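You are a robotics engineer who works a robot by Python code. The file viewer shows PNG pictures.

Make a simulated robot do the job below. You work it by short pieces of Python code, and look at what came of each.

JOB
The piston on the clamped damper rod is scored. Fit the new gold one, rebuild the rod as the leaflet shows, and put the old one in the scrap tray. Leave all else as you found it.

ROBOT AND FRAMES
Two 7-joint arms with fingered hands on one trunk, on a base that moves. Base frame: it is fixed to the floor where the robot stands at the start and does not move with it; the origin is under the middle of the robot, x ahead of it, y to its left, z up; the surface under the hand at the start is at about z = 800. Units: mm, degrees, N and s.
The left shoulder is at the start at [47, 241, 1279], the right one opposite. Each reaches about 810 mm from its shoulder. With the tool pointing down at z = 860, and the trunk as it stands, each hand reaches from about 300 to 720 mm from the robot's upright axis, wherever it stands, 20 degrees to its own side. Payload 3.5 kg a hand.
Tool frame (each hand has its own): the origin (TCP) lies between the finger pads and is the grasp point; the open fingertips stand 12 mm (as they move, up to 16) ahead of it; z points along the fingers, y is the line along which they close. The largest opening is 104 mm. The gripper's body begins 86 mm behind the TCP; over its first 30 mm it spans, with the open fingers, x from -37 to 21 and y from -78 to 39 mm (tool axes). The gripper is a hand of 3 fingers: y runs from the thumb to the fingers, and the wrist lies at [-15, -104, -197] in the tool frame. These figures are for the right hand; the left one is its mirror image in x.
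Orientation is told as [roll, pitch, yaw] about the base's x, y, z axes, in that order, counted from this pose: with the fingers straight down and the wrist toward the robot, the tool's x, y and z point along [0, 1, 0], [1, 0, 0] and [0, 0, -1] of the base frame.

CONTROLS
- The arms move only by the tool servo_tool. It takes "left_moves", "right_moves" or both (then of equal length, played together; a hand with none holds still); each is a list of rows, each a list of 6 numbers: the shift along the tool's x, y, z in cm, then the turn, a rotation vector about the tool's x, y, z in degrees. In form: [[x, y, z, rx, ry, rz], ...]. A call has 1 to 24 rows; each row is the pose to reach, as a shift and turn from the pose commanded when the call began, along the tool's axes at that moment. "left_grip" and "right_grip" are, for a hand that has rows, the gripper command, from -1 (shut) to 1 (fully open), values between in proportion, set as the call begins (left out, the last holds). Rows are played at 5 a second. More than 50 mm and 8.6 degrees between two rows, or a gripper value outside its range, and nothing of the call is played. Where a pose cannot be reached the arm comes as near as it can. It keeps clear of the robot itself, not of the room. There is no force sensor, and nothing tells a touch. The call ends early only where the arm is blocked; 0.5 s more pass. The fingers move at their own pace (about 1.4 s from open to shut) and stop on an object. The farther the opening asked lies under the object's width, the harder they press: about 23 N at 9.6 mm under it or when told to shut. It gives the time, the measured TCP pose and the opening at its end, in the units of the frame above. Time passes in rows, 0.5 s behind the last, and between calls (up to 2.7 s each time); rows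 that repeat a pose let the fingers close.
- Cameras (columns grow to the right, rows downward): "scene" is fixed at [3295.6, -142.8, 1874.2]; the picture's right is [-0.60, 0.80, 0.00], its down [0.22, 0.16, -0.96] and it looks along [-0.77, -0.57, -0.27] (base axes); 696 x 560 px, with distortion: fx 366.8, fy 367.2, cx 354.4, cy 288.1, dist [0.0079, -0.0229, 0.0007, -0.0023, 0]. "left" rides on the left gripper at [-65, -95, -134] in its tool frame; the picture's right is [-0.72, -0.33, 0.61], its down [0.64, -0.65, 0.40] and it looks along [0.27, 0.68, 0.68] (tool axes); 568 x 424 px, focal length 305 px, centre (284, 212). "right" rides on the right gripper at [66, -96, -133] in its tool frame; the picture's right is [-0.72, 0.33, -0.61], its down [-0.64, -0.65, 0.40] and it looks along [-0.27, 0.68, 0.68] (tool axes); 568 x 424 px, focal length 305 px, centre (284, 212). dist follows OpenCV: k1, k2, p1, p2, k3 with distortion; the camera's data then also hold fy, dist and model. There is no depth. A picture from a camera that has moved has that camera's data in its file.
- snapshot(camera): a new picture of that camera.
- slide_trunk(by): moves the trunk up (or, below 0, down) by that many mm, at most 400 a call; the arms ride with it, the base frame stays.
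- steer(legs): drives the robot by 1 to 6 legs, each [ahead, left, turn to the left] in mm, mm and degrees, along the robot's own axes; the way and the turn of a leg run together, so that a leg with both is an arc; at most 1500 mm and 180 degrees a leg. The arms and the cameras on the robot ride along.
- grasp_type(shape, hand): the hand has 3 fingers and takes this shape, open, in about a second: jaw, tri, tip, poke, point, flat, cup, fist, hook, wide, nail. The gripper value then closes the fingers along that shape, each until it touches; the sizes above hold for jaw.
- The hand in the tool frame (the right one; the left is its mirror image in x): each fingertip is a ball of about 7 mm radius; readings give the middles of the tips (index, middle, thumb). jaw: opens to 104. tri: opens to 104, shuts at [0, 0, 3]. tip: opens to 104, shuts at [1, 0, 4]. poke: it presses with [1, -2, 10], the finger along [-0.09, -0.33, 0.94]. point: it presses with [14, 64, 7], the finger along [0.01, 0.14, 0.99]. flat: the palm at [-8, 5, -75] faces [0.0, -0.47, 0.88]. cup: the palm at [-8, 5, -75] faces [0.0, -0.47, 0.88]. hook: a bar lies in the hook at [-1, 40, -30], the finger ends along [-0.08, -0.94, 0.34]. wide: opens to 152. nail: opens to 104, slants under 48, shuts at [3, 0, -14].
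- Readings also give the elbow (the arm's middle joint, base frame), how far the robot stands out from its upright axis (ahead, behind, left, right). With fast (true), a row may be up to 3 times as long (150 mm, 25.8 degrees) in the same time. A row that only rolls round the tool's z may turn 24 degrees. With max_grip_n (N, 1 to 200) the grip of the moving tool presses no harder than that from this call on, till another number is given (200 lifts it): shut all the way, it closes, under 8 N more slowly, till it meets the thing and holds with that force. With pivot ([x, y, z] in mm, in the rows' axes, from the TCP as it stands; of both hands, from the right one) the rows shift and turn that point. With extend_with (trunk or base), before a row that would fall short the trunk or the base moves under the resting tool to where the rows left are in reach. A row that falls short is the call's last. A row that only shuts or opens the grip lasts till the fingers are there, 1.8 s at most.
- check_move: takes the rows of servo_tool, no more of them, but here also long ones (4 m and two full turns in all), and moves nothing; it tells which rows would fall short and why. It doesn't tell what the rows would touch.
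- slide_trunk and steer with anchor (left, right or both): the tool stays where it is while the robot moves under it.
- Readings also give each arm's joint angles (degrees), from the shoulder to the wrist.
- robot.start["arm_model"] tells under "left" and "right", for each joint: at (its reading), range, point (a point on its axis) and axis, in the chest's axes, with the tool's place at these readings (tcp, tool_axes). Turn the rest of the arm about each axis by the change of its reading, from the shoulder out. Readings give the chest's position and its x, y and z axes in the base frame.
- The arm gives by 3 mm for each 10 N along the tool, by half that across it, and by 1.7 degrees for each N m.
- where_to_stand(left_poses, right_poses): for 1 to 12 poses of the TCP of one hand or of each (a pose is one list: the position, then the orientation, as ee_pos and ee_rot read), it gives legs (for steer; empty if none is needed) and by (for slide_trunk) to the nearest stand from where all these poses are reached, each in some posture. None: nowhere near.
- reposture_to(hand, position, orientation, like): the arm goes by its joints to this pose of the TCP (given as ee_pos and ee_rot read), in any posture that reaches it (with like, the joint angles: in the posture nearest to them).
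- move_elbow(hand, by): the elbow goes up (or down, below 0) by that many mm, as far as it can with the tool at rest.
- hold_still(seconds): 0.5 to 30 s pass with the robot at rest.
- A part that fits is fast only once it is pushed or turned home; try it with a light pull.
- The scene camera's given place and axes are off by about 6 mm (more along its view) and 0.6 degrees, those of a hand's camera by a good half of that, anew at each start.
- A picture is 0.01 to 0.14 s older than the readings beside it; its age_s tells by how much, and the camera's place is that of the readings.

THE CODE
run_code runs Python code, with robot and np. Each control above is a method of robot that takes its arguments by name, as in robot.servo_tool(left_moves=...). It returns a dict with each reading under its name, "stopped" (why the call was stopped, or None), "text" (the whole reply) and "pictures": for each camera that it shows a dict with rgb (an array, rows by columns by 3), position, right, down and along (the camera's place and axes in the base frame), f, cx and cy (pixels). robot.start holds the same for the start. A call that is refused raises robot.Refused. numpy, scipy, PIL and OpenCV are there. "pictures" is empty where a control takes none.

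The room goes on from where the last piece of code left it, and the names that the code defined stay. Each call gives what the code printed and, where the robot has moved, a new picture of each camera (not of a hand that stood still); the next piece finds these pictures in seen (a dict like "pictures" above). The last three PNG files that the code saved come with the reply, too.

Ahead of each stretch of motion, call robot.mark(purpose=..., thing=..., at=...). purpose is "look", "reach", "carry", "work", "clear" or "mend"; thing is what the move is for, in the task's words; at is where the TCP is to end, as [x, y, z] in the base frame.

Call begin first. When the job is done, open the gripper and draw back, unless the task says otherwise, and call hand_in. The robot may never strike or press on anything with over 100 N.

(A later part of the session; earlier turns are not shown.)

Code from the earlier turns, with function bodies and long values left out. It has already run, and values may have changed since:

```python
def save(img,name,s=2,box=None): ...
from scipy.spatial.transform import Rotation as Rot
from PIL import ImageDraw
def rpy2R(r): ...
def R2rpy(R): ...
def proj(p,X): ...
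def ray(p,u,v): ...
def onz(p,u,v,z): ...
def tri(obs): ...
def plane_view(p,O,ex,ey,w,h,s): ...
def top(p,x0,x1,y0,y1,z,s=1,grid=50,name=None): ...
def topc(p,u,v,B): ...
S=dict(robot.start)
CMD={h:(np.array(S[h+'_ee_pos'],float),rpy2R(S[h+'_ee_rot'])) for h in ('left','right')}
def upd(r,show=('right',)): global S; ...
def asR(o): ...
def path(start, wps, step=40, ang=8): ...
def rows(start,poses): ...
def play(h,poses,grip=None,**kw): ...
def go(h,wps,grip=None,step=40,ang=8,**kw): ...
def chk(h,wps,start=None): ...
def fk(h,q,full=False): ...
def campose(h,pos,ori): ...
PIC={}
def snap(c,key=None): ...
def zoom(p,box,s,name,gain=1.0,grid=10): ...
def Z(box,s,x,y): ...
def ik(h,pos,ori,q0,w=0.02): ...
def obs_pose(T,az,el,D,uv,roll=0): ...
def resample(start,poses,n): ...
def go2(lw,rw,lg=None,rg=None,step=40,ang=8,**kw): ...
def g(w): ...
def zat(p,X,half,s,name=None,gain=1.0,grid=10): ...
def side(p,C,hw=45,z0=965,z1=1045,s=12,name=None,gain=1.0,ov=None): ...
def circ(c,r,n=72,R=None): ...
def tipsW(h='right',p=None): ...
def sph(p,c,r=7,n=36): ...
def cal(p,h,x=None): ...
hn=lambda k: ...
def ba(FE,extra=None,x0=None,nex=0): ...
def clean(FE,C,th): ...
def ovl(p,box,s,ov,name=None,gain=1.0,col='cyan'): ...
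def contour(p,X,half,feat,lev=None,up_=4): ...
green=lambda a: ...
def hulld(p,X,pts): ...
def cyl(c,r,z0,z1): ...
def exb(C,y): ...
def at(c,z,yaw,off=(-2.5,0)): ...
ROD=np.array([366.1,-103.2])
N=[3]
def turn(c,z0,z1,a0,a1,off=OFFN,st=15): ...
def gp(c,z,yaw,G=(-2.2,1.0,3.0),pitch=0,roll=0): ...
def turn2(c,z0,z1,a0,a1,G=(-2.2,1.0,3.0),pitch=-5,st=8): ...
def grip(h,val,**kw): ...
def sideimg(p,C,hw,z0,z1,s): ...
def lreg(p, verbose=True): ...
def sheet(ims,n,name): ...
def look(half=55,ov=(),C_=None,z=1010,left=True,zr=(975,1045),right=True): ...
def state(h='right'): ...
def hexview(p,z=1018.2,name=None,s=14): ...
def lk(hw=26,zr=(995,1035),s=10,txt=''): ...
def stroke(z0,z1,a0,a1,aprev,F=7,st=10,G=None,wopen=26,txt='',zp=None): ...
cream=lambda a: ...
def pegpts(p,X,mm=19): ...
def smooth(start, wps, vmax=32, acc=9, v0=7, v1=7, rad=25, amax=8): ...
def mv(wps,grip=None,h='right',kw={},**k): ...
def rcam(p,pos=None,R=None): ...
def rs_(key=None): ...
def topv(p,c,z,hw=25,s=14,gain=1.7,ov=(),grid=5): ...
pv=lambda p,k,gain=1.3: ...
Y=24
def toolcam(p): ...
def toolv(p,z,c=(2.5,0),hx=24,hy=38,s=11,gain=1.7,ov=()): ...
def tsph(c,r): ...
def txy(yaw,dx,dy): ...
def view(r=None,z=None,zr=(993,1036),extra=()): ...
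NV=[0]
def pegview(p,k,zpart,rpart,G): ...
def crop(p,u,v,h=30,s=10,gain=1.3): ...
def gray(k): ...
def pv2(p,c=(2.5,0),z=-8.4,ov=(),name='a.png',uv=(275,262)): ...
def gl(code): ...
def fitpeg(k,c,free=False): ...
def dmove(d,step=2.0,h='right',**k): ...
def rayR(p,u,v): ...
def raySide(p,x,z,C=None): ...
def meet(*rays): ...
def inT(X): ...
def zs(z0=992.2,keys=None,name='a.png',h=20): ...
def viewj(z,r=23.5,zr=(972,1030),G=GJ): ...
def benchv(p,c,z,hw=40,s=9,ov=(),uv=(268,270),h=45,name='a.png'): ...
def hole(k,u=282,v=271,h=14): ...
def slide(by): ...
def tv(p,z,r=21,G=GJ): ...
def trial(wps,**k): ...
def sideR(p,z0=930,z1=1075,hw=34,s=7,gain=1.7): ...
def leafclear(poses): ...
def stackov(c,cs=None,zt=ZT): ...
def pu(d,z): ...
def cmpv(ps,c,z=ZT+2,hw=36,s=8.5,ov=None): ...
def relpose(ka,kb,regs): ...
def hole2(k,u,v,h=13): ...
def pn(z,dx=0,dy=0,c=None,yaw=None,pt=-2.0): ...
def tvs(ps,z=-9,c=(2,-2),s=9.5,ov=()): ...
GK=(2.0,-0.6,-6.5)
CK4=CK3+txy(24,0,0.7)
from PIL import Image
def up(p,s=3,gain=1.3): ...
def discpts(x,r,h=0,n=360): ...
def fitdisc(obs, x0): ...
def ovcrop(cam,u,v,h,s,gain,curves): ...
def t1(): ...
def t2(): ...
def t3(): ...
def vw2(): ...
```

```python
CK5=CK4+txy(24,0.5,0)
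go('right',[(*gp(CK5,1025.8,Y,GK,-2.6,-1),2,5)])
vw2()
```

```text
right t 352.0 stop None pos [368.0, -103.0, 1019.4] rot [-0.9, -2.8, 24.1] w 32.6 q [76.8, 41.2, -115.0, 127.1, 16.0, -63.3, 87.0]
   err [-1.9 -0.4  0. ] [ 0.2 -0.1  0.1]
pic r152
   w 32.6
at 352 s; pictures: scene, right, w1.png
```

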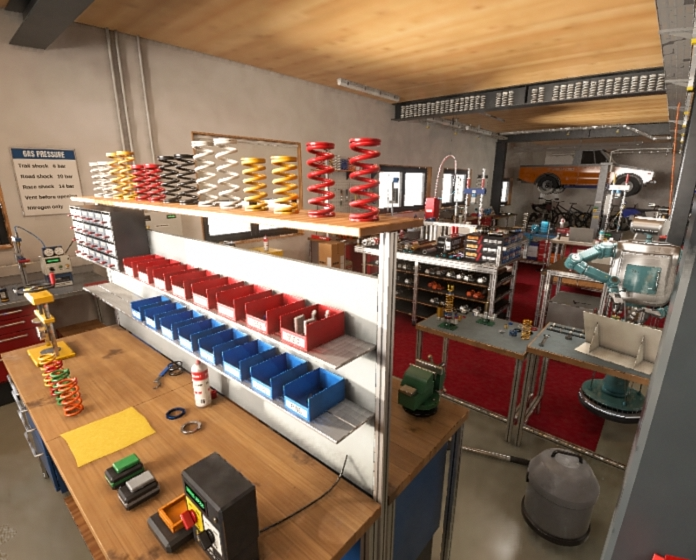

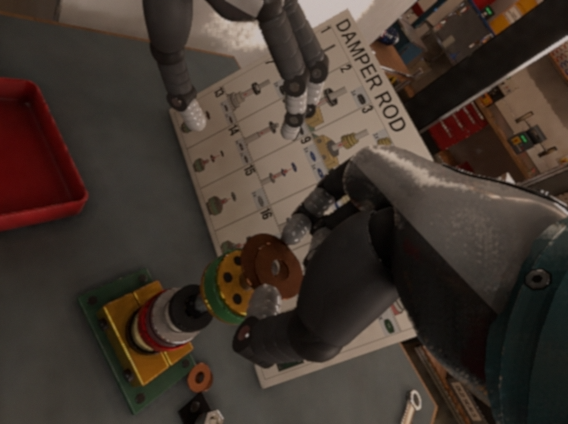

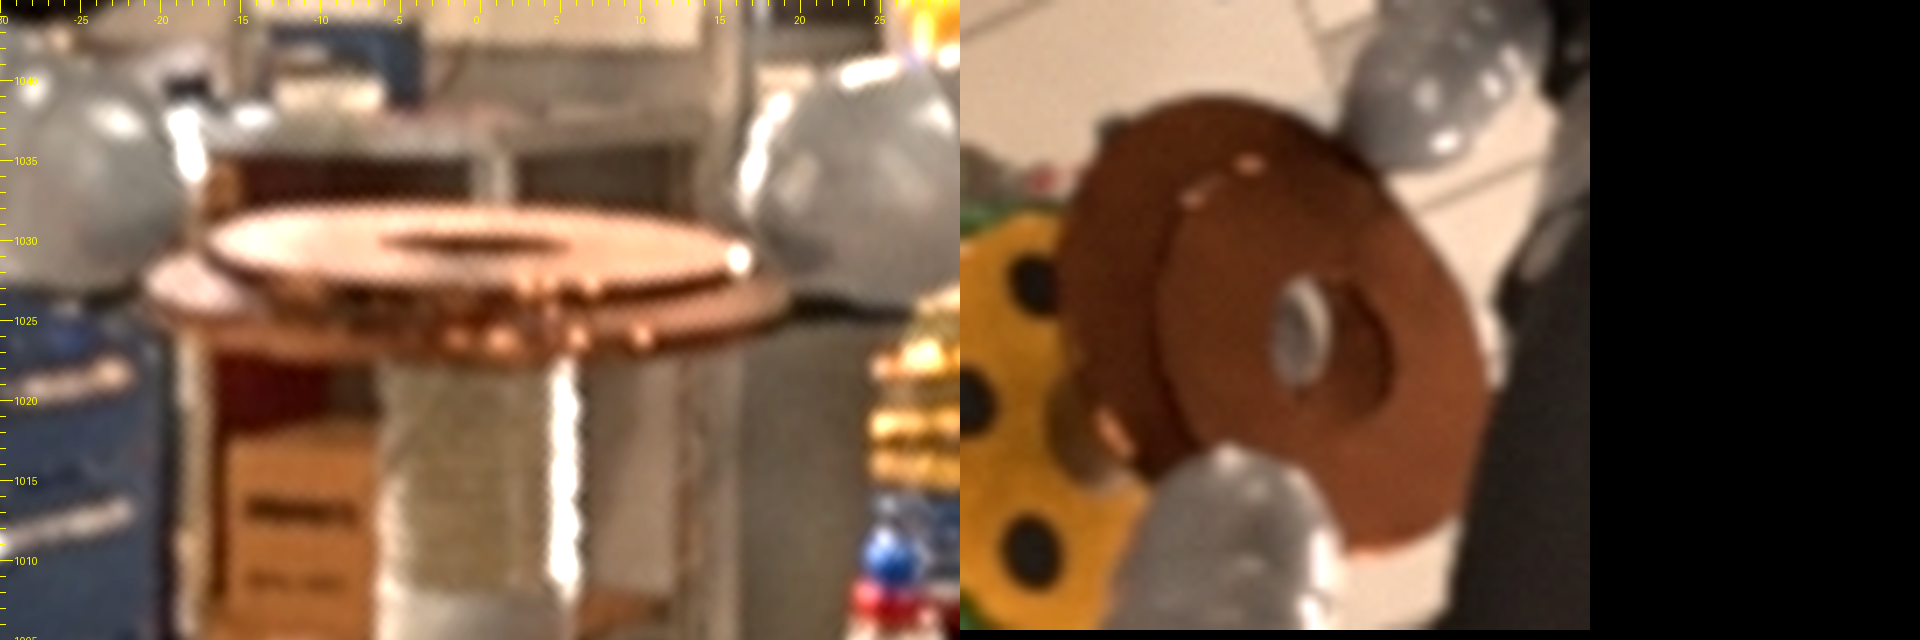

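```python
def t4():
    p=rcam(PIC['r152'])
    ims=[toolv(p,z,hx=28,hy=28,s=16,gain=2.4) for z in (-7.7,-9.7)]
    sheet(ims,2,'a.png')
    sheet([crop(p,200,385,h=35,s=12,gain=2.0),topv(p,(395,-175),803,45,10,2.0)],2,'b.png')
    p=rcam(PIC['r151'])
    sheet([crop(p,270,395,h=35,s=12,gain=2.0),topv(p,(395,-175),803,45,10,2.0)],2,'c.png')
t4()
```

```text
at 352 s; pictures: a.png, b.png, c.png
```

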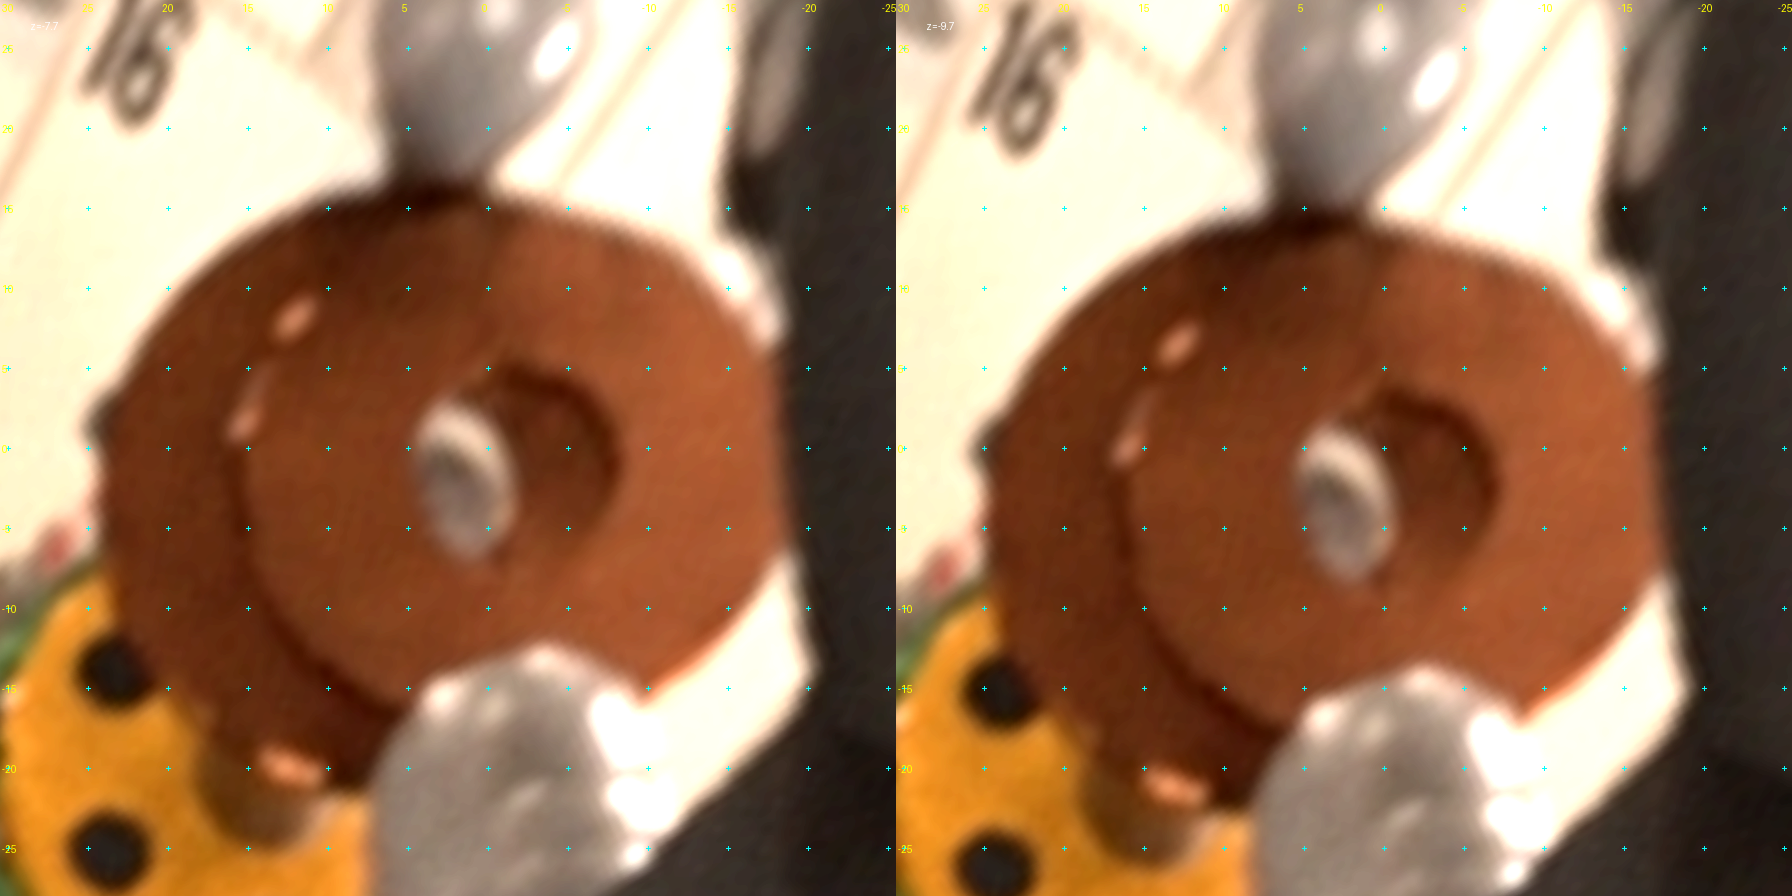

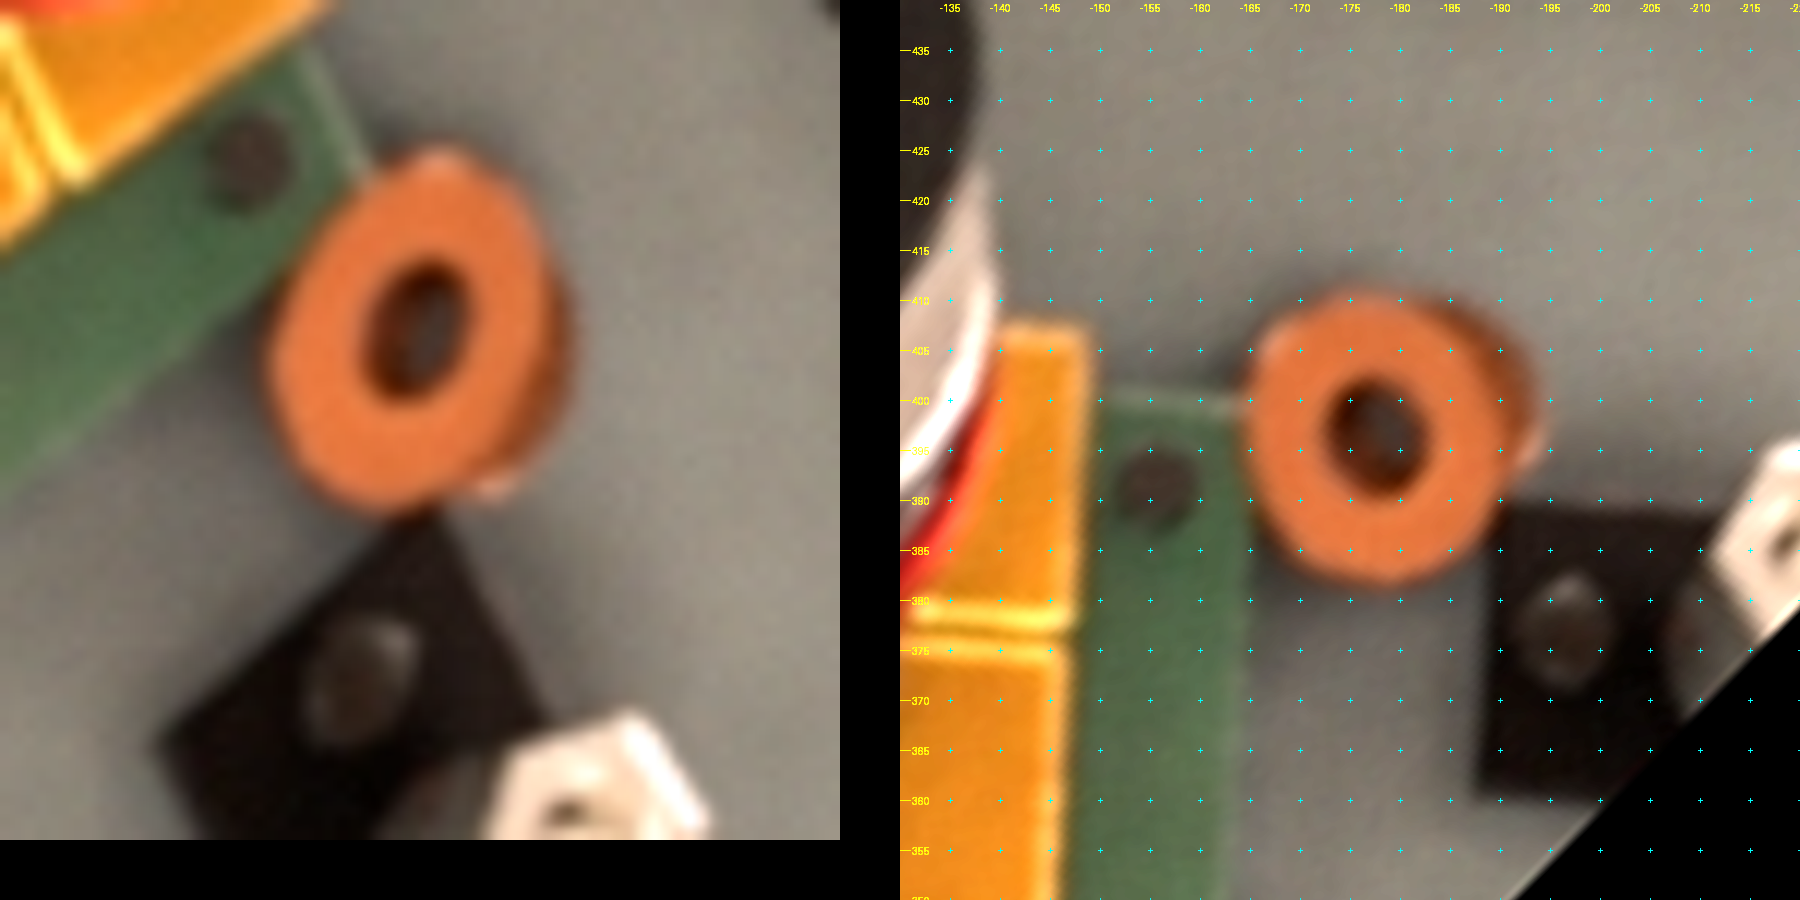

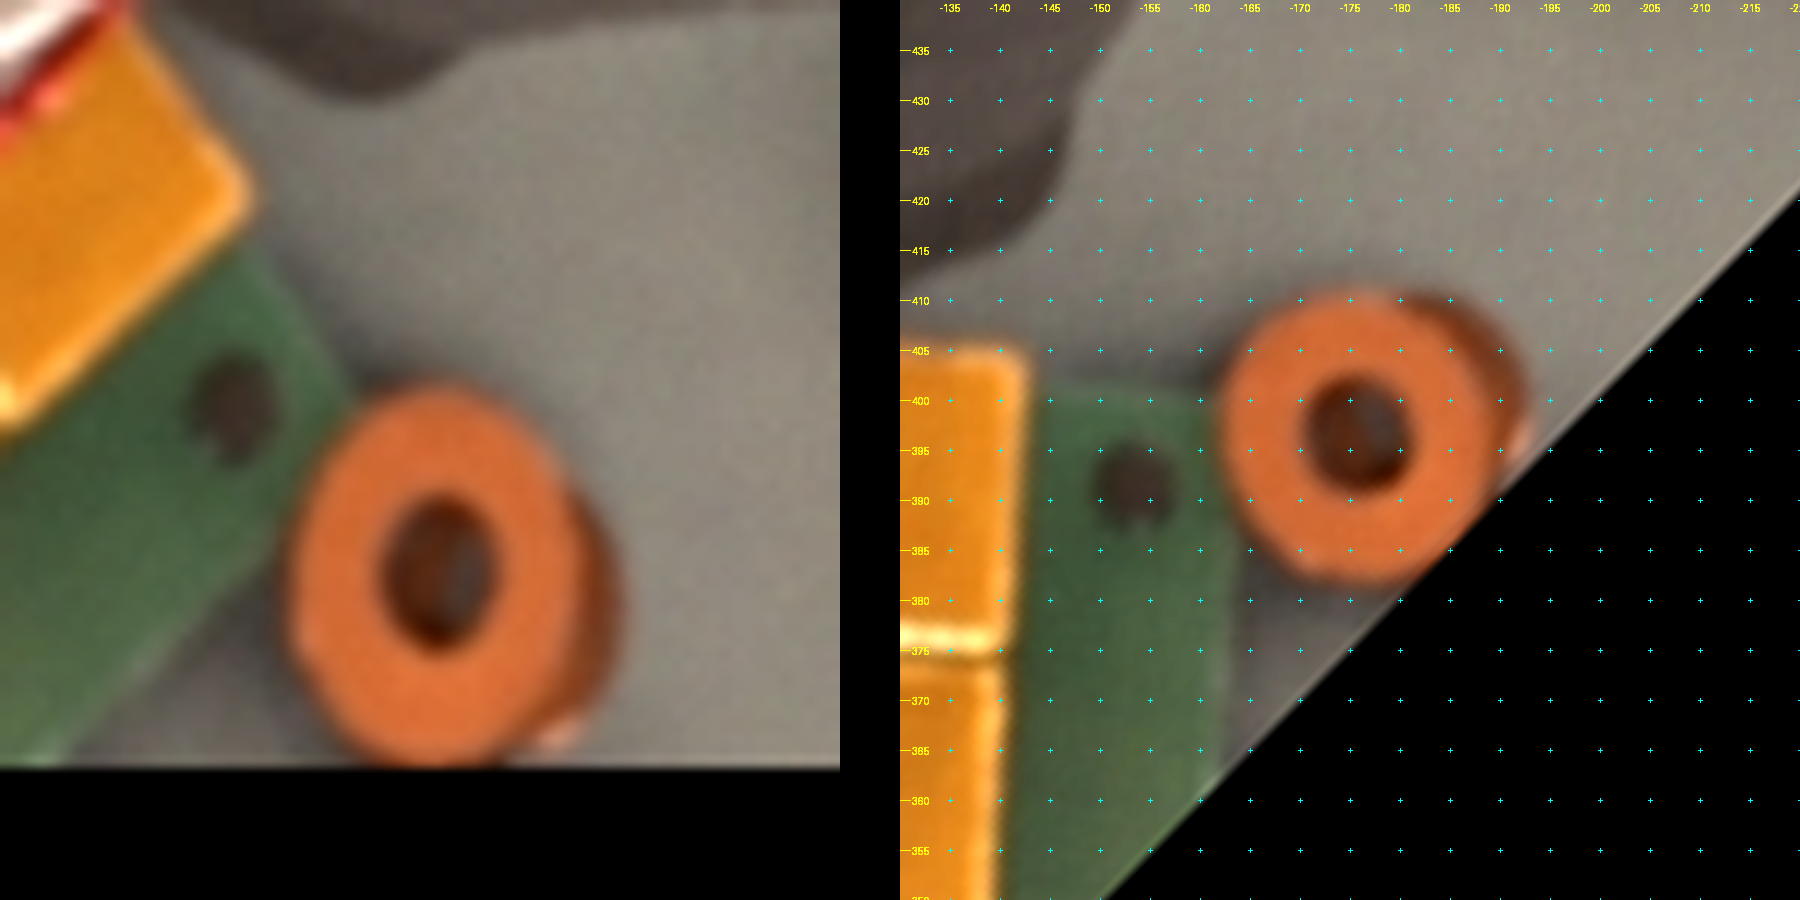

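```python
def t5():
    ks=[k for k in PIC if k.startswith('r') and 'cmd' in PIC[k]]
    for k in ks[::4]:
        c,R_=PIC[k]['cmd']; yaw=np.degrees(np.arctan2(R_[1,1],R_[0,1]))
        print(k,c.round(0),round(yaw),end=' | ')
    print([k for k in PIC if not (k[0] in 'rl' and k[1:].isdigit())])
t5()
```

```text
r72 [ 369. -104. 1014.] 62 | r76 [ 377. -216.  814.] 62 | r80 [ 369. -103. 1000.] 24 | r84 [ 369. -103. 1012.] 24 | r88 [ 282. -212.  840.] 24 | r92 [ 281. -211.  817.] 24 | r96 [ 277. -212.  816.] 48 | r100 [ 369. -103.  991.] 24 | r104 [ 366.  -99. 1006.] 24 | r108 [ 431. -414.  816.] 24 | r112 [ 366.  -99. 1005.] 24 | r116 [ 582. -346.  839.] 24 | r120 [ 366.  -99. 1037.] 24 | r124 [ 431. -416.  814.] 24 | r128 [ 367. -100. 1011.] 24 | r132 [ 455. -347.  810.] -45 | r136 [ 456. -349.  811.] -45 | r140 [ 456. -348.  808.] -45 | r144 [ 457. -348.  812.] -45 | r148 [ 366. -100. 1025.] 24 | r152 [ 370. -103. 1019.] 24 | ['lB1', 's151']
at 352 s; pictures: none, as the robot has not moved
```

```python
def t6():
    ims=[]
    for k in ('r88','r108','r124','r146','r152','r116'):
        p=rcam(PIC[k]); im=top(p,190,640,-600,0,800,1.0,grid=50).point(lambda v:min(255,v*1.5)); ImageDraw.Draw(im).text((40,20),k); ims.append(im)
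    sheet(ims,3,'a.png')
t6()
```

```text
at 352 s; pictures: a.png
```

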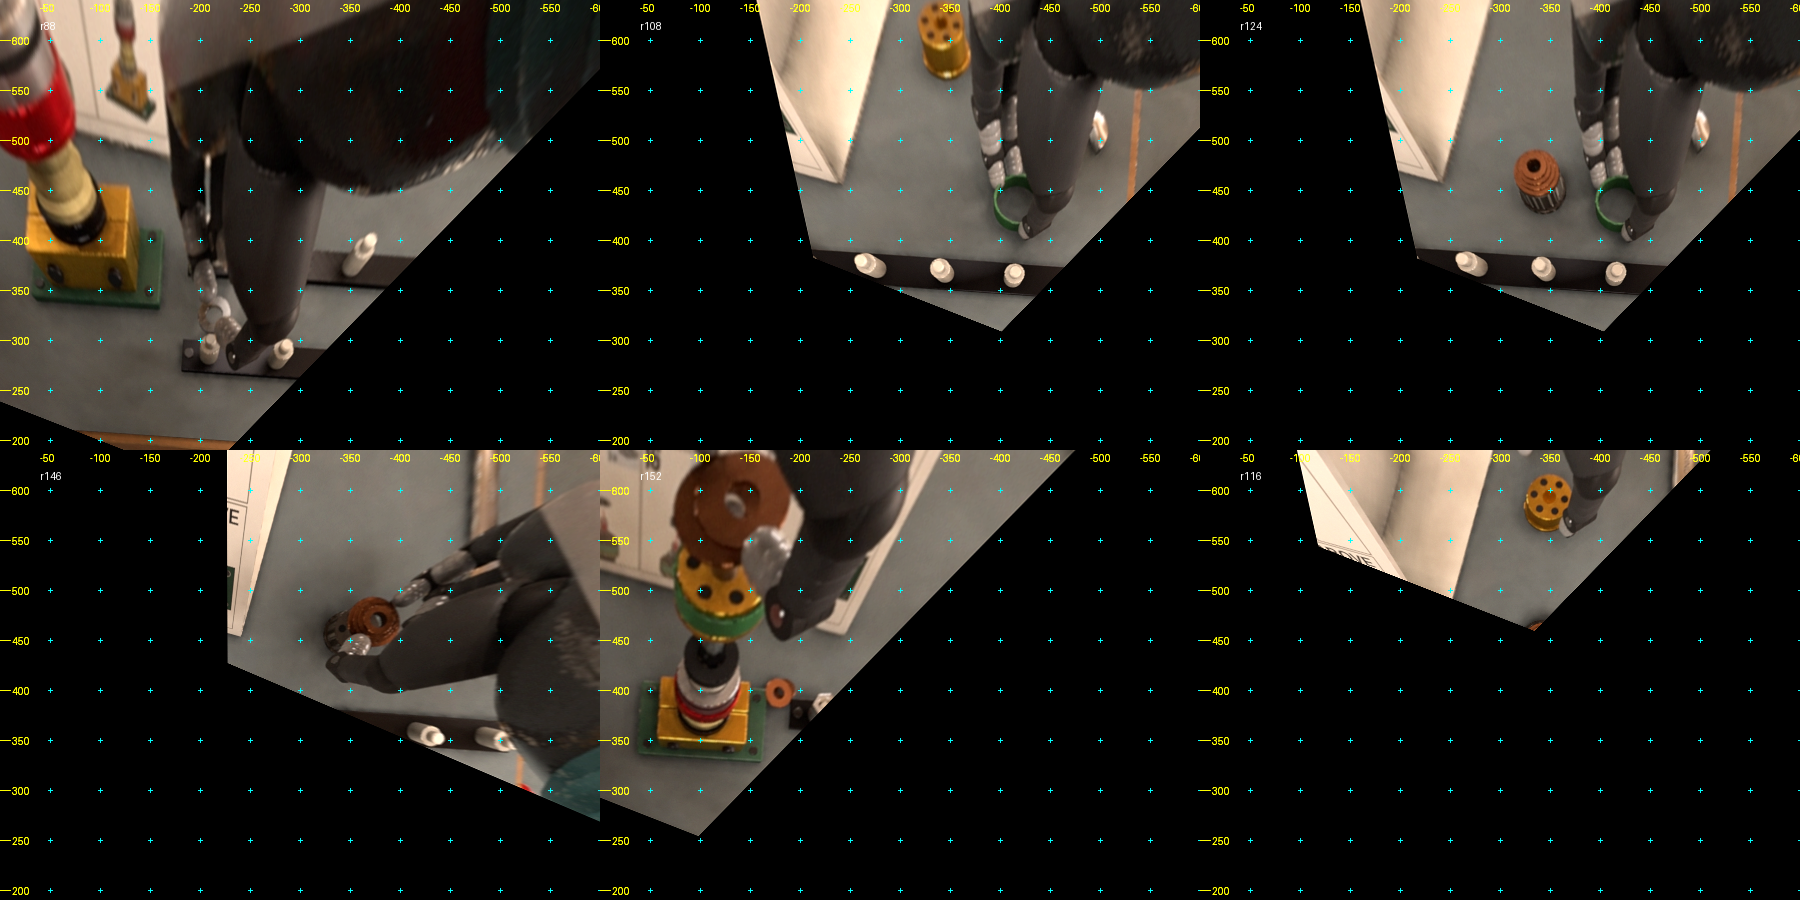

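```python
BS=np.array([437.,-418.])
wps=[gp(CK5,1042,24,GK,-2.6,2),gp((385,-230),1035,30,GK,-2.6,5),gp((440,-345),925,40,GK,-2.6,6),gp(BS,840,45,GK,-2.5,7),gp(BS,806,45,GK,-2.5,7)]
ps=smooth(CMD['right'],wps,vmax=34,acc=9,v0=4,v1=5,rad=30); print(len(ps),leafclear(ps)); print(trial(wps,vmax=34,acc=9,v0=4,v1=5,rad=30))
print(np.round([p[0] for p in ps]))
```

```text
17 {'cam': 229, 'wrist': 244, 'kn': 41, 'body': 84}
right hand would fall short: row 15, 16, 17 (row 15: the arm is stretched; short by 10.0 mm and 0.0 degrees; the last pose is in r
[[ 370. -102. 1027.]
 [ 371. -113. 1035.]
 [ 374. -137. 1034.]
 [ 378. -168. 1032.]
 [ 382. -200. 1030.]
 [ 389. -230. 1023.]
 [ 398. -255. 1005.]
 [ 409. -277.  984.]
 [ 419. -299.  963.]
 [ 430. -321.  942.]
 [ 438. -343.  920.]
 [ 441. -365.  896.]
 [ 440. -386.  871.]
 [ 439. -406.  847.]
 [ 438. -418.  825.]
 [ 438. -418.  808.]
 [ 438. -418.  799.]]
at 352 s; pictures: scene
```

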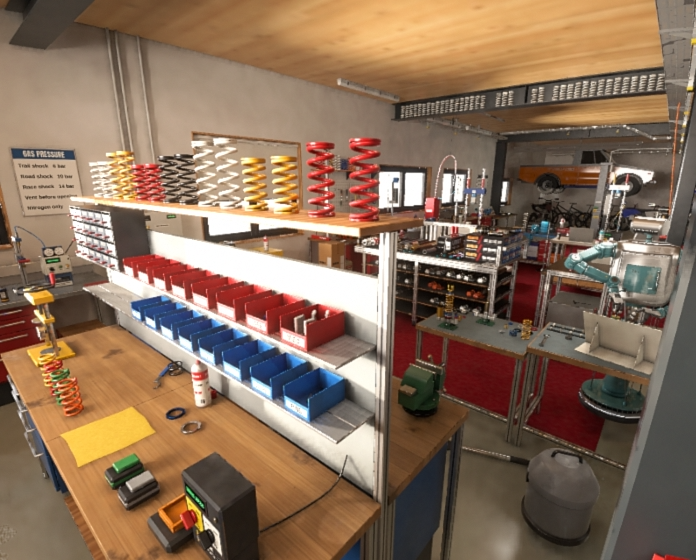

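```python
def t7():
    def tr(nm,w):
        print(nm,trial(w,vmax=34,acc=9,v0=4,v1=5,rad=30))
    up_=gp(CK5,1042,24,GK,-2.6,2)
    tr('fallen',[up_,gp((385,-200),1035,20,GK,-2.6,5),gp((396,-177),900,0,GK,-2.5,7),gp((396,-177),800,0,GK,-2.5,7)])
    for c in [(278,-112),(285,-125),(425,-290),(430,-380)]:
        for y1,y2 in [(45,135),(45,-45),(90,0)]:
            tr((c,y1,y2),[up_,gp((370,-200),1035,30,GK,-2.6,5),gp(c,880,y1,GK,-2.5,7),gp(c,800,y1,GK,-2.5,7),gp(c,801,y2,GK,-2.5,7)])
t7()
```

```text
fallen every row is in reach | 
((278, -112), 45, 135) every row is in reach | 
((278, -112), 45, -45) every row is in reach | 
((278, -112), 90, 0) every row is in reach | 
((285, -125), 45, 135) every row is in reach | 
((285, -125), 45, -45) every row is in reach | 
((285, -125), 90, 0) every row is in reach | 
((425, -290), 45, 135) right hand would fall short: row 15, 16, 17, 18, 19, 20, 21, 22, 23, 24 (row 15: the arm is stretched; short by 1.0 mm and 5.0 deg
((425, -290), 45, -45) every row is in reach | 
((425, -290), 90, 0) right hand would fall short: row 12, 13, 14, 15 (row 12: the arm is stretched; short by 14.0 mm and 0.0 degrees; another posture o
((430, -380), 45, 135) right hand would fall short: row 13, 14, 15, 16, 17, 18, 19, 20, 21, 22, 23, 24 (row 13: the arm is stretched; short by 19.0 mm an
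((430, -380), 45, -45) every row is in reach | 
((430, -380), 90, 0) right hand would fall short: row 11, 12, 13, 14, 15, 16, 17, 18 (row 11: the arm is stretched; short by 17.0 mm and 4.0 degrees; a
at 352 s; pictures: scene
```

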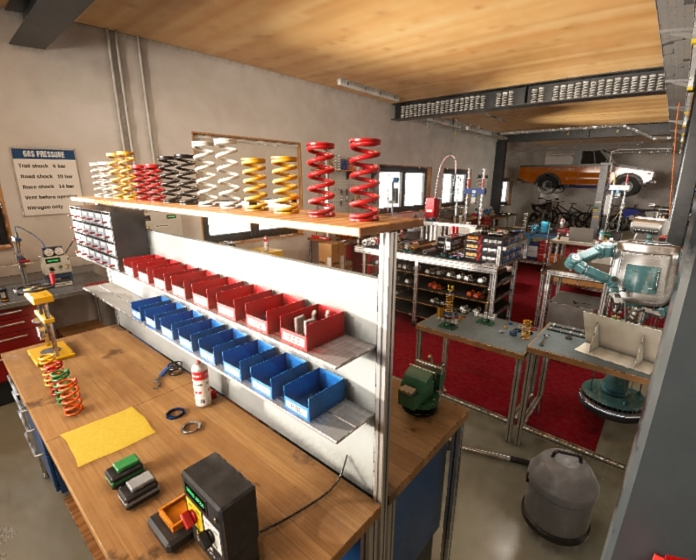

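```python
def handpts(wy=58):
    P=[]
    for x in (-26,0,22):
        for y in (-wy-3,wy):
            for z in (-35,-60,-90): P.append((x if y>0 or z<-50 else x*0.5,y if z>-80 or y<0 else 45,z,0))
    for x in (-37,21):
        for y in (-78,-20,39):
            for z in (-86,-116): P.append((x,y,z,0))
    P+= [(-15,-104,-197,48),(-12,-70,-150,45),(66,-96,-133,30),(2,25,-14,8),(2,-25,-14,8),(2,42,-18,9),(2,-42,-20,9),(-10,12,-31,8)]
    return np.array(P,float)
def clear(poses,wy=58):
    H=handpts(wy); out={}
    boxes=dict(jaws=((342,-142,800),(397,-58,842)),plate=((327,-166,800),(405,-35,806)),stripA=((348,-480,800),(389,-187,806)),stripB=((258,-480,800),(296,-180,806)),nut=((362,-227,800),(385,-204,830)),B1=((267,-221,800),(291,-197,825)))
    for p_,R_ in poses:
        X=p_+H[:,:3]@R_.T
        d=np.hypot(np.maximum(np.hypot(X[:,0]-ROD[0],X[:,1]-ROD[1])-26,0),np.maximum(X[:,2]-1002,0))-H[:,3]
        out['rod']=min(out.get('rod',999),d.min())
        for k,(a,b) in boxes.items():
            d=np.linalg.norm(np.maximum(np.maximum(np.array(a)-X,X-np.array(b)),0),axis=1)-H[:,3]; out[k]=min(out.get(k,999),d.min())
    return {k:round(float(v)) for k,v in out.items()}
BS=np.array([262.,-116.])
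wps=[gp(CK5,1044,24,GK,-2.6,2),gp((300,-140),1035,35,GK,-2.6,4),gp((265,-135),960,48,GK,-2.6,6),gp(BS,850,55,GK,-2.5,7),gp(BS,806,55,GK,-2.5,7)]
kk=dict(vmax=32,acc=8,v0=4,v1=5,rad=30)
ps=smooth(CMD['right'],wps,**kk); print(len(ps),clear(ps)); print(trial(wps,**kk))
print(np.round([p[0] for p in ps]))
print(clear([(gp(BS,801,y,GK,-2.5,7)[0],rpy2R([7,-2.5,y])) for y in range(55,-36,-5)]))
print(trial(wps+[gp(BS,803,-35,GK,-2.5,7)],**kk))
```

```text
14 {'rod': 10, 'jaws': 21, 'plate': 28, 'stripA': 93, 'stripB': 27, 'nut': 98, 'B1': 32}
every row is in reach | 
[[ 370. -102. 1027.]
 [ 364. -106. 1037.]
 [ 346. -116. 1034.]
 [ 322. -129. 1031.]
 [ 298. -138. 1016.]
 [ 284. -138.  990.]
 [ 272. -135.  962.]
 [ 266. -132.  933.]
 [ 265. -126.  903.]
 [ 264. -121.  874.]
 [ 264. -117.  845.]
 [ 263. -116.  823.]
 [ 263. -116.  808.]
 [ 263. -116.  799.]]
{'rod': 13, 'jaws': 15, 'plate': 15, 'stripA': 51, 'stripB': 23, 'nut': 68, 'B1': 23}
every row is in reach |
at 352 s; pictures: scene
```

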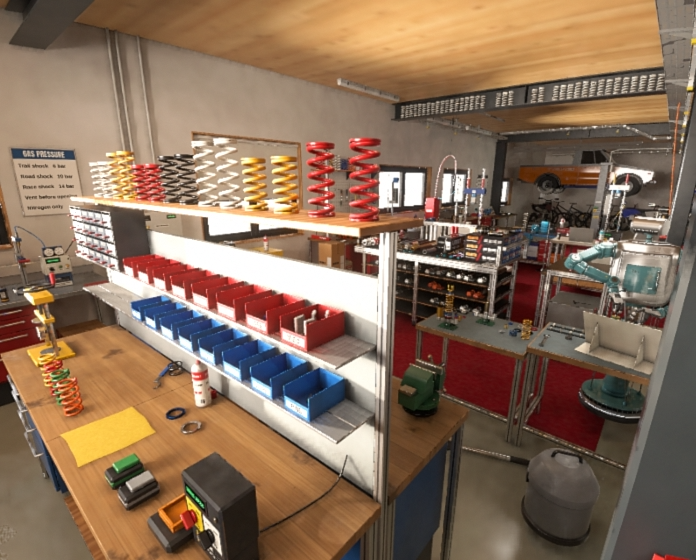

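```python
q=np.array(S['right_joint angles']); ok=True
for p_,R_ in ps:
    q2,e=ik('right',p_,R_,q); print(np.round(q2),round(e,1)); ok&=np.abs(q2-q).max()<25 and e<1.5; q=q2
if ok:
    robot.mark(purpose='mend',thing='copper shims, to re-centre the upper one on the bench',at=[263,-116,799])
    play('right',ps)
    p=rs_(); sheet([crop(p,272,265,h=45,s=9,gain=1.8),topv(p,BS,806,40,10,1.8)],2,'a.png')
```

```text
[  78.   42. -114.  127.   18.  -62.   87.] 0.0
[  79.   45. -114.  130.   19.  -60.   86.] 0.0
[  79.   48. -116.  132.   16.  -57.   84.] 0.0
[  78.   53. -119.  136.   13.  -52.   81.] 0.0
[  76.   57. -122.  136.    8.  -46.   78.] 0.0
[  73.   57. -124.  133.    4.  -40.   76.] 0.0
[  69.   55. -124.  128.   -0.  -35.   76.] 0.0
[  65.   53. -124.  122.   -4.  -31.   76.] 0.0
[  60.   50. -122.  116.   -7.  -27.   77.] 0.0
[  56.   46. -121.  109.  -11.  -23.   78.] 0.0
[  52.   43. -119.  102.  -13.  -19.   78.] 0.0
[  47.   41. -116.   96.  -16.  -17.   79.] 0.0
[  44.   40. -113.   92.  -18.  -15.   80.] 0.0
[  43.   39. -112.   90.  -19.  -13.   80.] 0.0
right t 355.1 stop None pos [261.5, -116.9, 798.6] rot [7.0, -2.4, 55.0] w 32.6 q [42.5, 39.8, -111.7, 90.2, -19.5, -13.6, 79.7]
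   err [-2.  -0.9 -0.7] [-0.1  0.1 -0. ]
pic r153
at 355 s; pictures: scene, right, a.png
```

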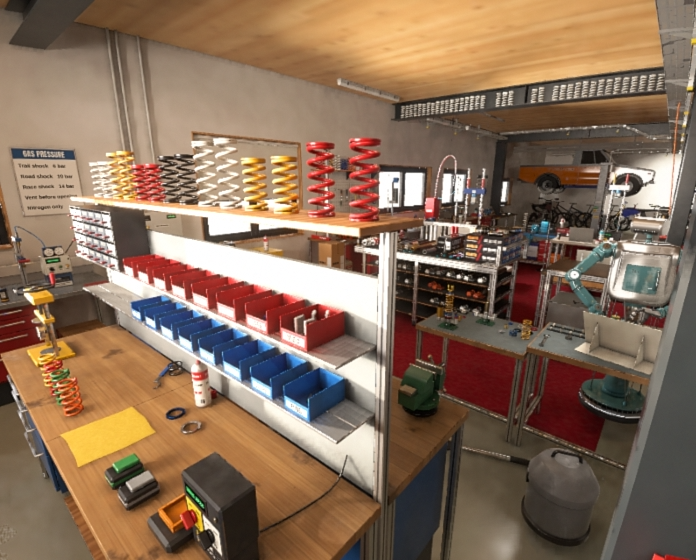

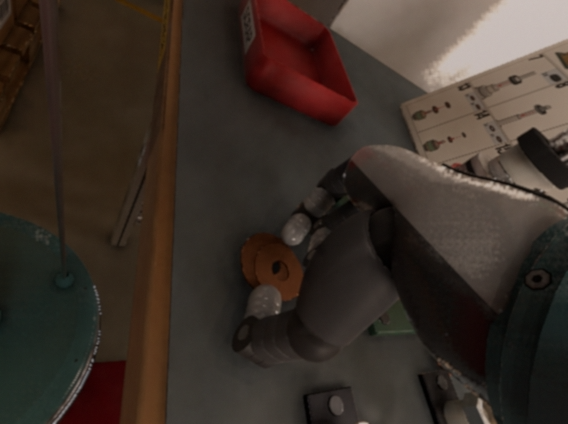

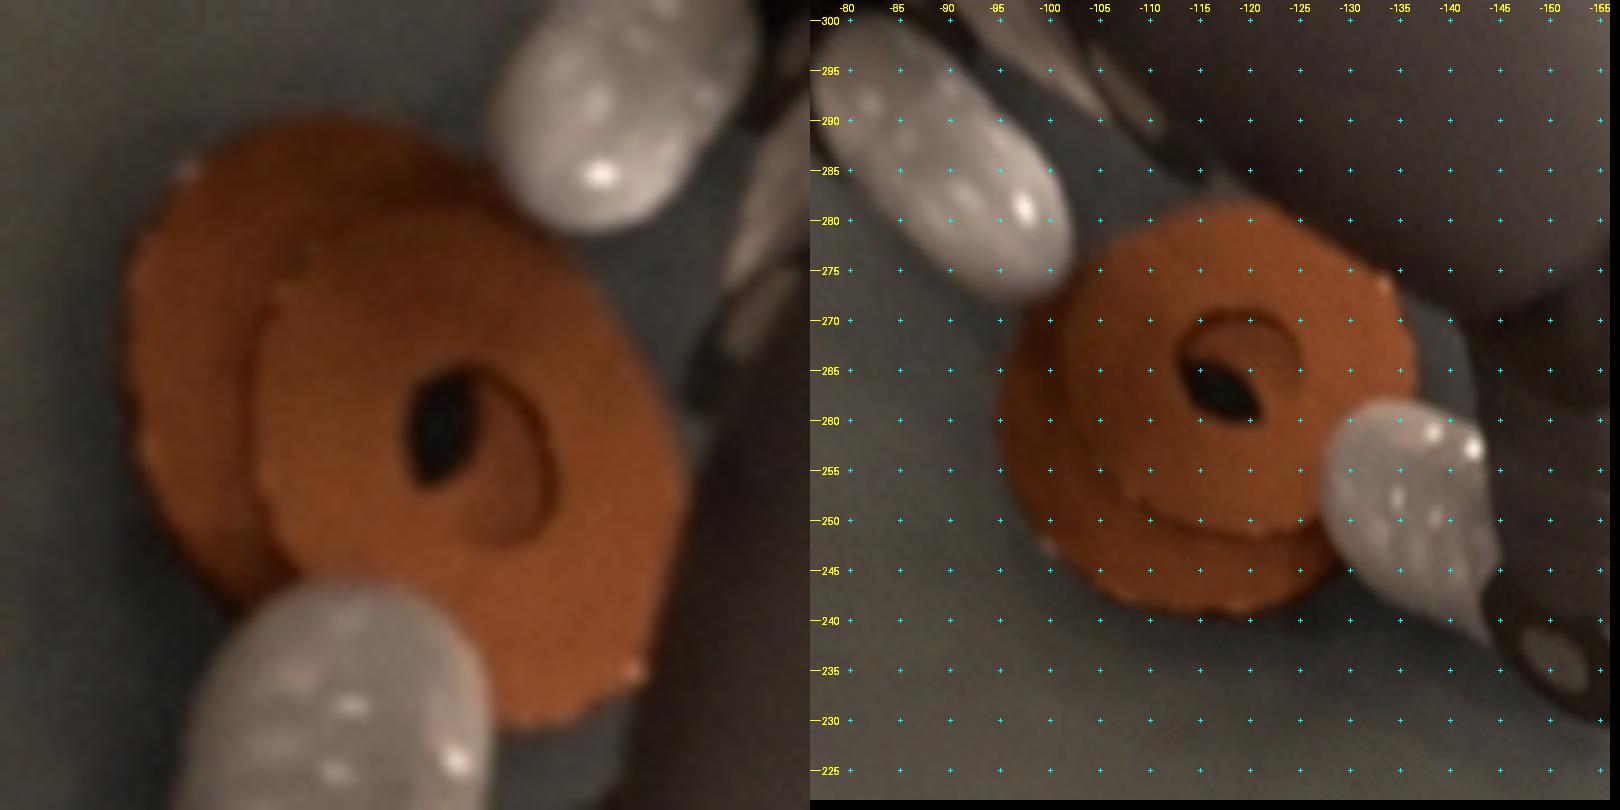

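```python
go('right',[(*gp(BS,801.4,55,GK,-2.5,5),2.5,3)])
grip('right',g(46),max_grip_n=4)
p=rs_(); sheet([crop(p,272,265,h=45,s=9,gain=1.8),topv(p,BS,803,40,10,1.8)],2,'a.png')
```

```text
right t 355.8 stop None pos [262.3, -117.8, 794.7] rot [5.1, -2.6, 55.2] w 32.7 q [41.0, 39.5, -110.7, 89.9, -21.1, -15.4, 79.0]
   err [-1.4 -1.7 -0.1] [0.1 0.  0.2]
right t 357.2 stop None pos [263.1, -117.2, 795.4] rot [5.0, -2.6, 55.2] w 46.5 q [41.5, 39.4, -111.1, 90.2, -20.7, -15.7, 78.9]
   tips [[0.7, 29.7, -13.7], [-9.4, -4.1, -47.9], [-0.3, -32.1, -13.8]] [[280.1, -93.6, 810.4], [270.7, -130.0, 842.1], [245.7, -144.9, 807.7]]
pic r154
at 357 s; pictures: scene, right, a.png
```

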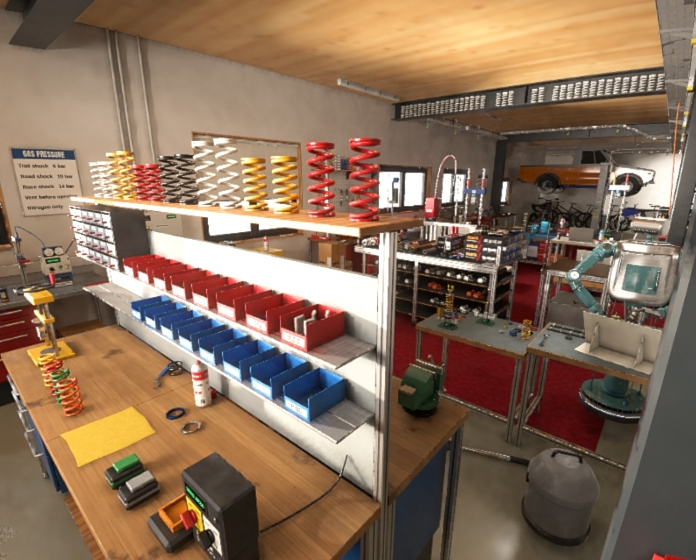

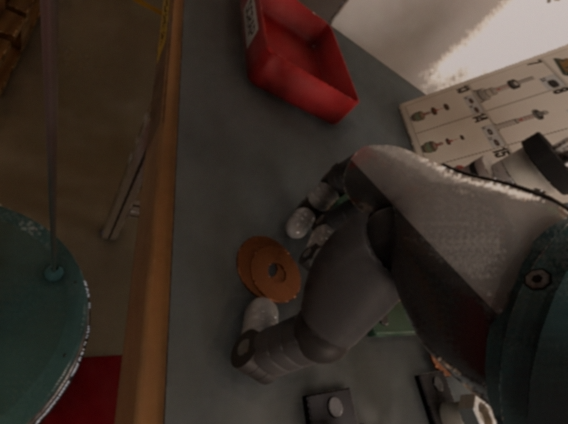

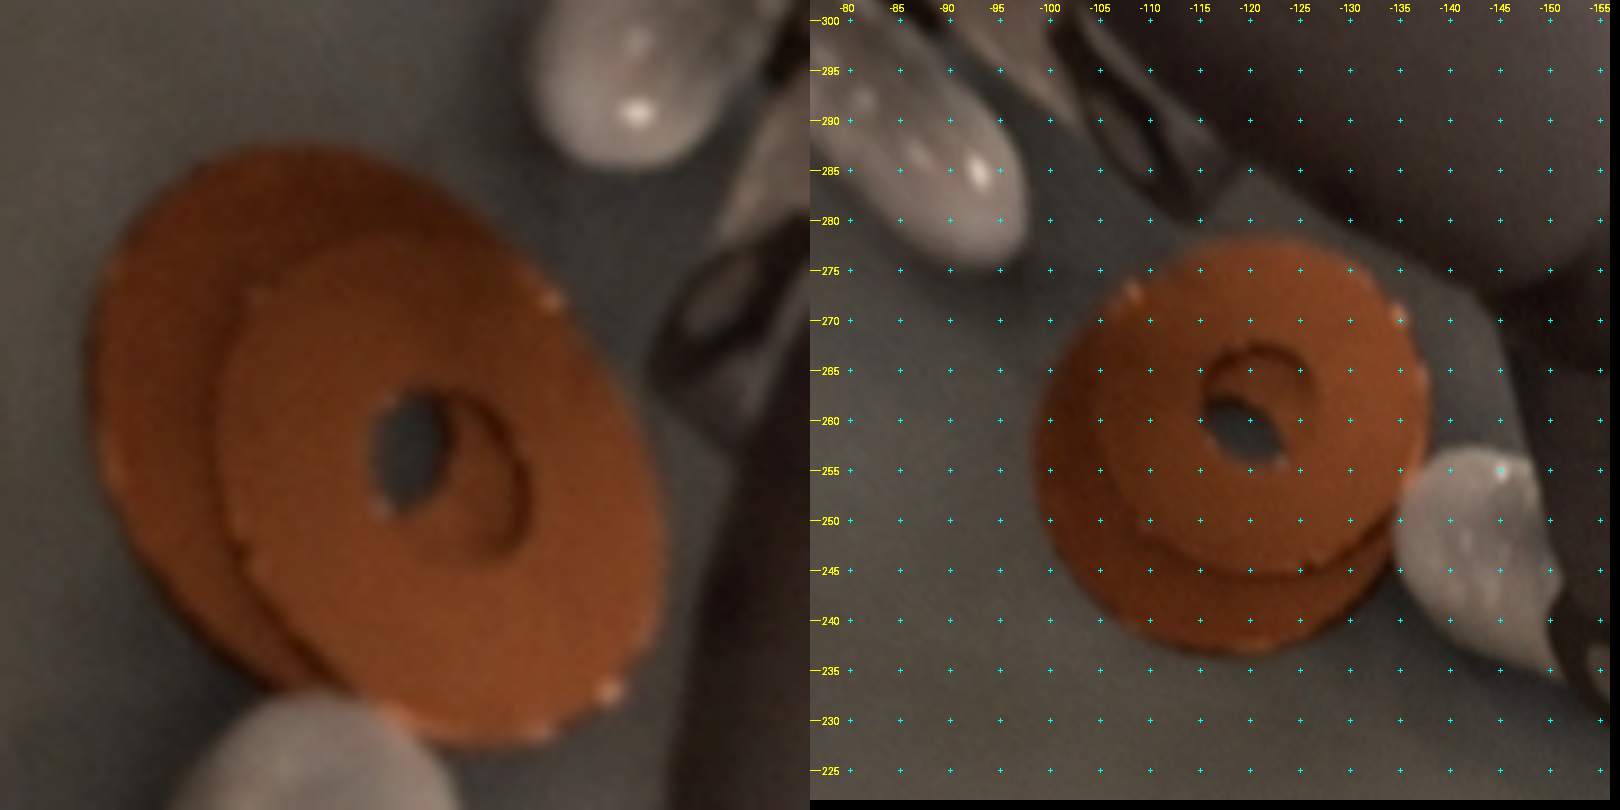

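```python
def tops(p,c,specs,hw=28,s=15,gain=2.4,name='a.png'):
    ims=[topv(p,c,z,hw,s,gain,ov=[circ([cc[0],cc[1],z],r) for cc,r in cs]) for z,cs in specs]
    sheet(ims,len(ims),name)
p=rcam(PIC['r154'])
tops(p,(259,-119),[(802,[((257.3,-118.2),20),((257.3,-118.2),6.15)]),(804,[((260.8,-120.8),17),((260.8,-120.8),6.15)])])
```

```text
at 357 s; pictures: a.png
```

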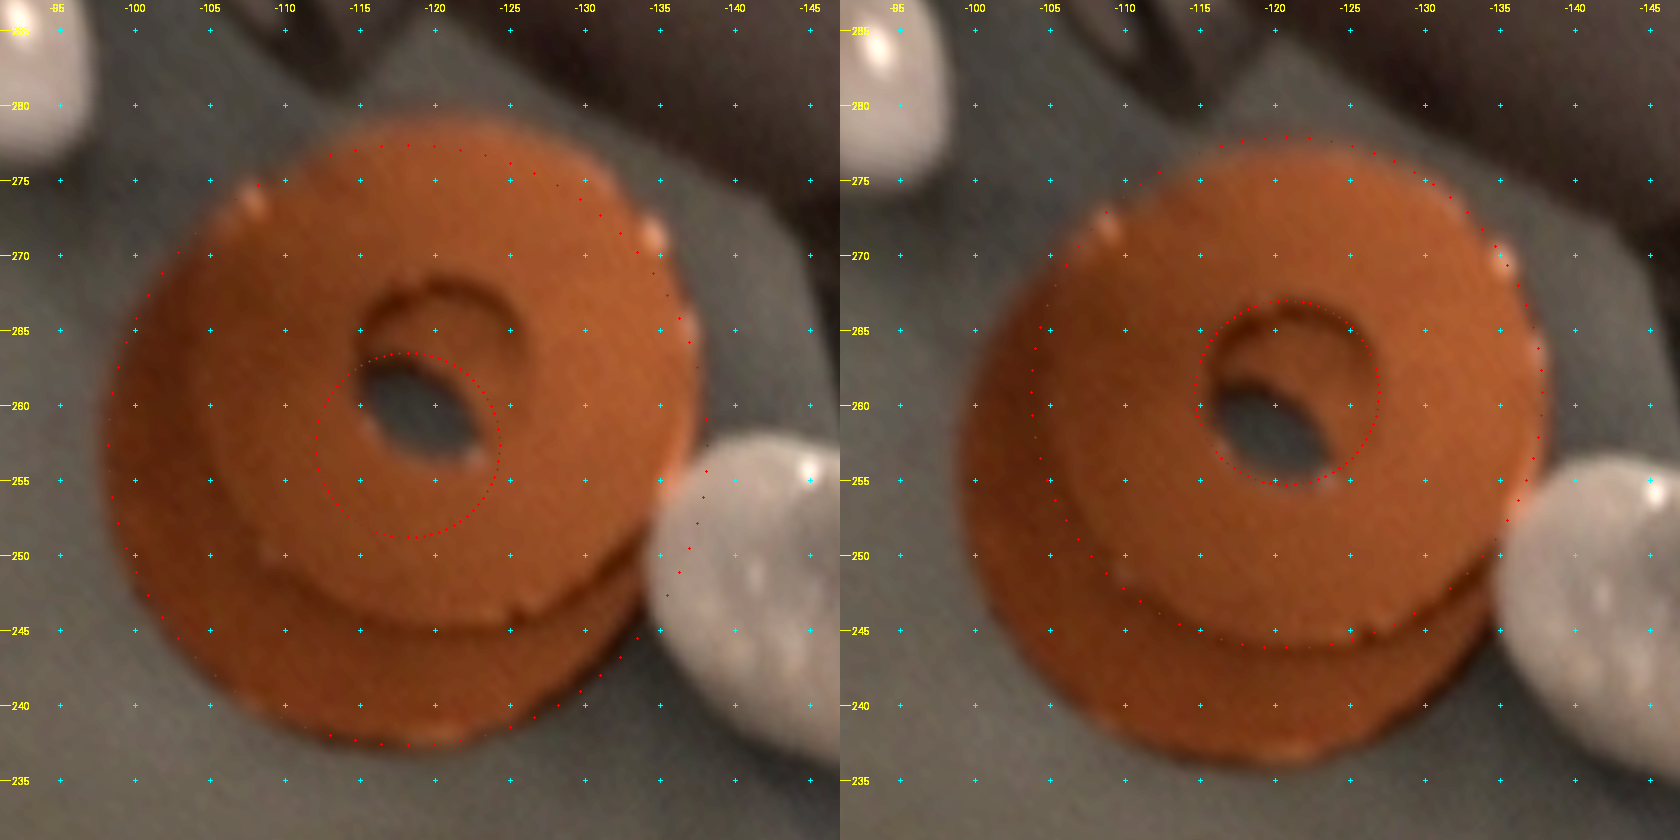

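```python
C40=np.array([257.6,-117.3])
GB=(2.0,-0.6,-6.5)
wps=[gp(C40+[2,0],808,40,GB,-2.5,6),gp(C40,809,0,GB,-2.5,7),gp(C40,808,-35,GB,-2.5,8),gp(C40+txy(-50,0,0.5),804,-50,GB,-2.5,8)]
ps=path(CMD['right'],[(*w,10,8) for w in wps],10,8); print(len(ps),clear(ps))
r=robot.check_move(right_moves=rows(CMD['right'],ps)); print(r['text'][:100])
q=np.array(S['right_joint angles']); ok='every row' in r['text']
for p_,R_ in ps:
    q2,e=ik('right',p_,R_,q); ok&=np.abs(q2-q).max()<25 and e<1.5; q=q2
print(q.round(),ok, fk('right',q,True)[2][3].round(),fk('right',q,True)[2][5].round())
if ok:
    robot.mark(purpose='mend',thing='copper shims, to re-centre the upper one',at=[258,-117,797])
    play('right',ps,grip=g(47))
    p=rs_(); tops(p,(259,-119),[(802,[((257.6,-117.3),20)]),(804,[((260.6,-121.2),17),((260.6,-121.2),6.15)])],hw=34,s=13)
```

```text
14 {'rod': 16, 'jaws': 18, 'plate': 23, 'stripA': 57, 'stripB': 22, 'nut': 71, 'B1': 16}
every row is in reach
right fingertips at the last pose, as now bent (base frame): [[275.0, -144.0, 
[  7.  17. -74.  87. -27. -89. 130.] True [  64. -301. 1098.] [153. -60. 986.]
right t 360.5 stop None pos [257.0, -119.6, 796.7] rot [8.2, -2.2, -50.2] w 44.3 q [6.5, 17.0, -73.6, 87.0, -26.9, -89.4, 129.9]
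   err [-0.7 -0.5 -0.6] [ 0.4  0.  -0.2]
pic r155
at 360 s; pictures: scene, right, a.png
```

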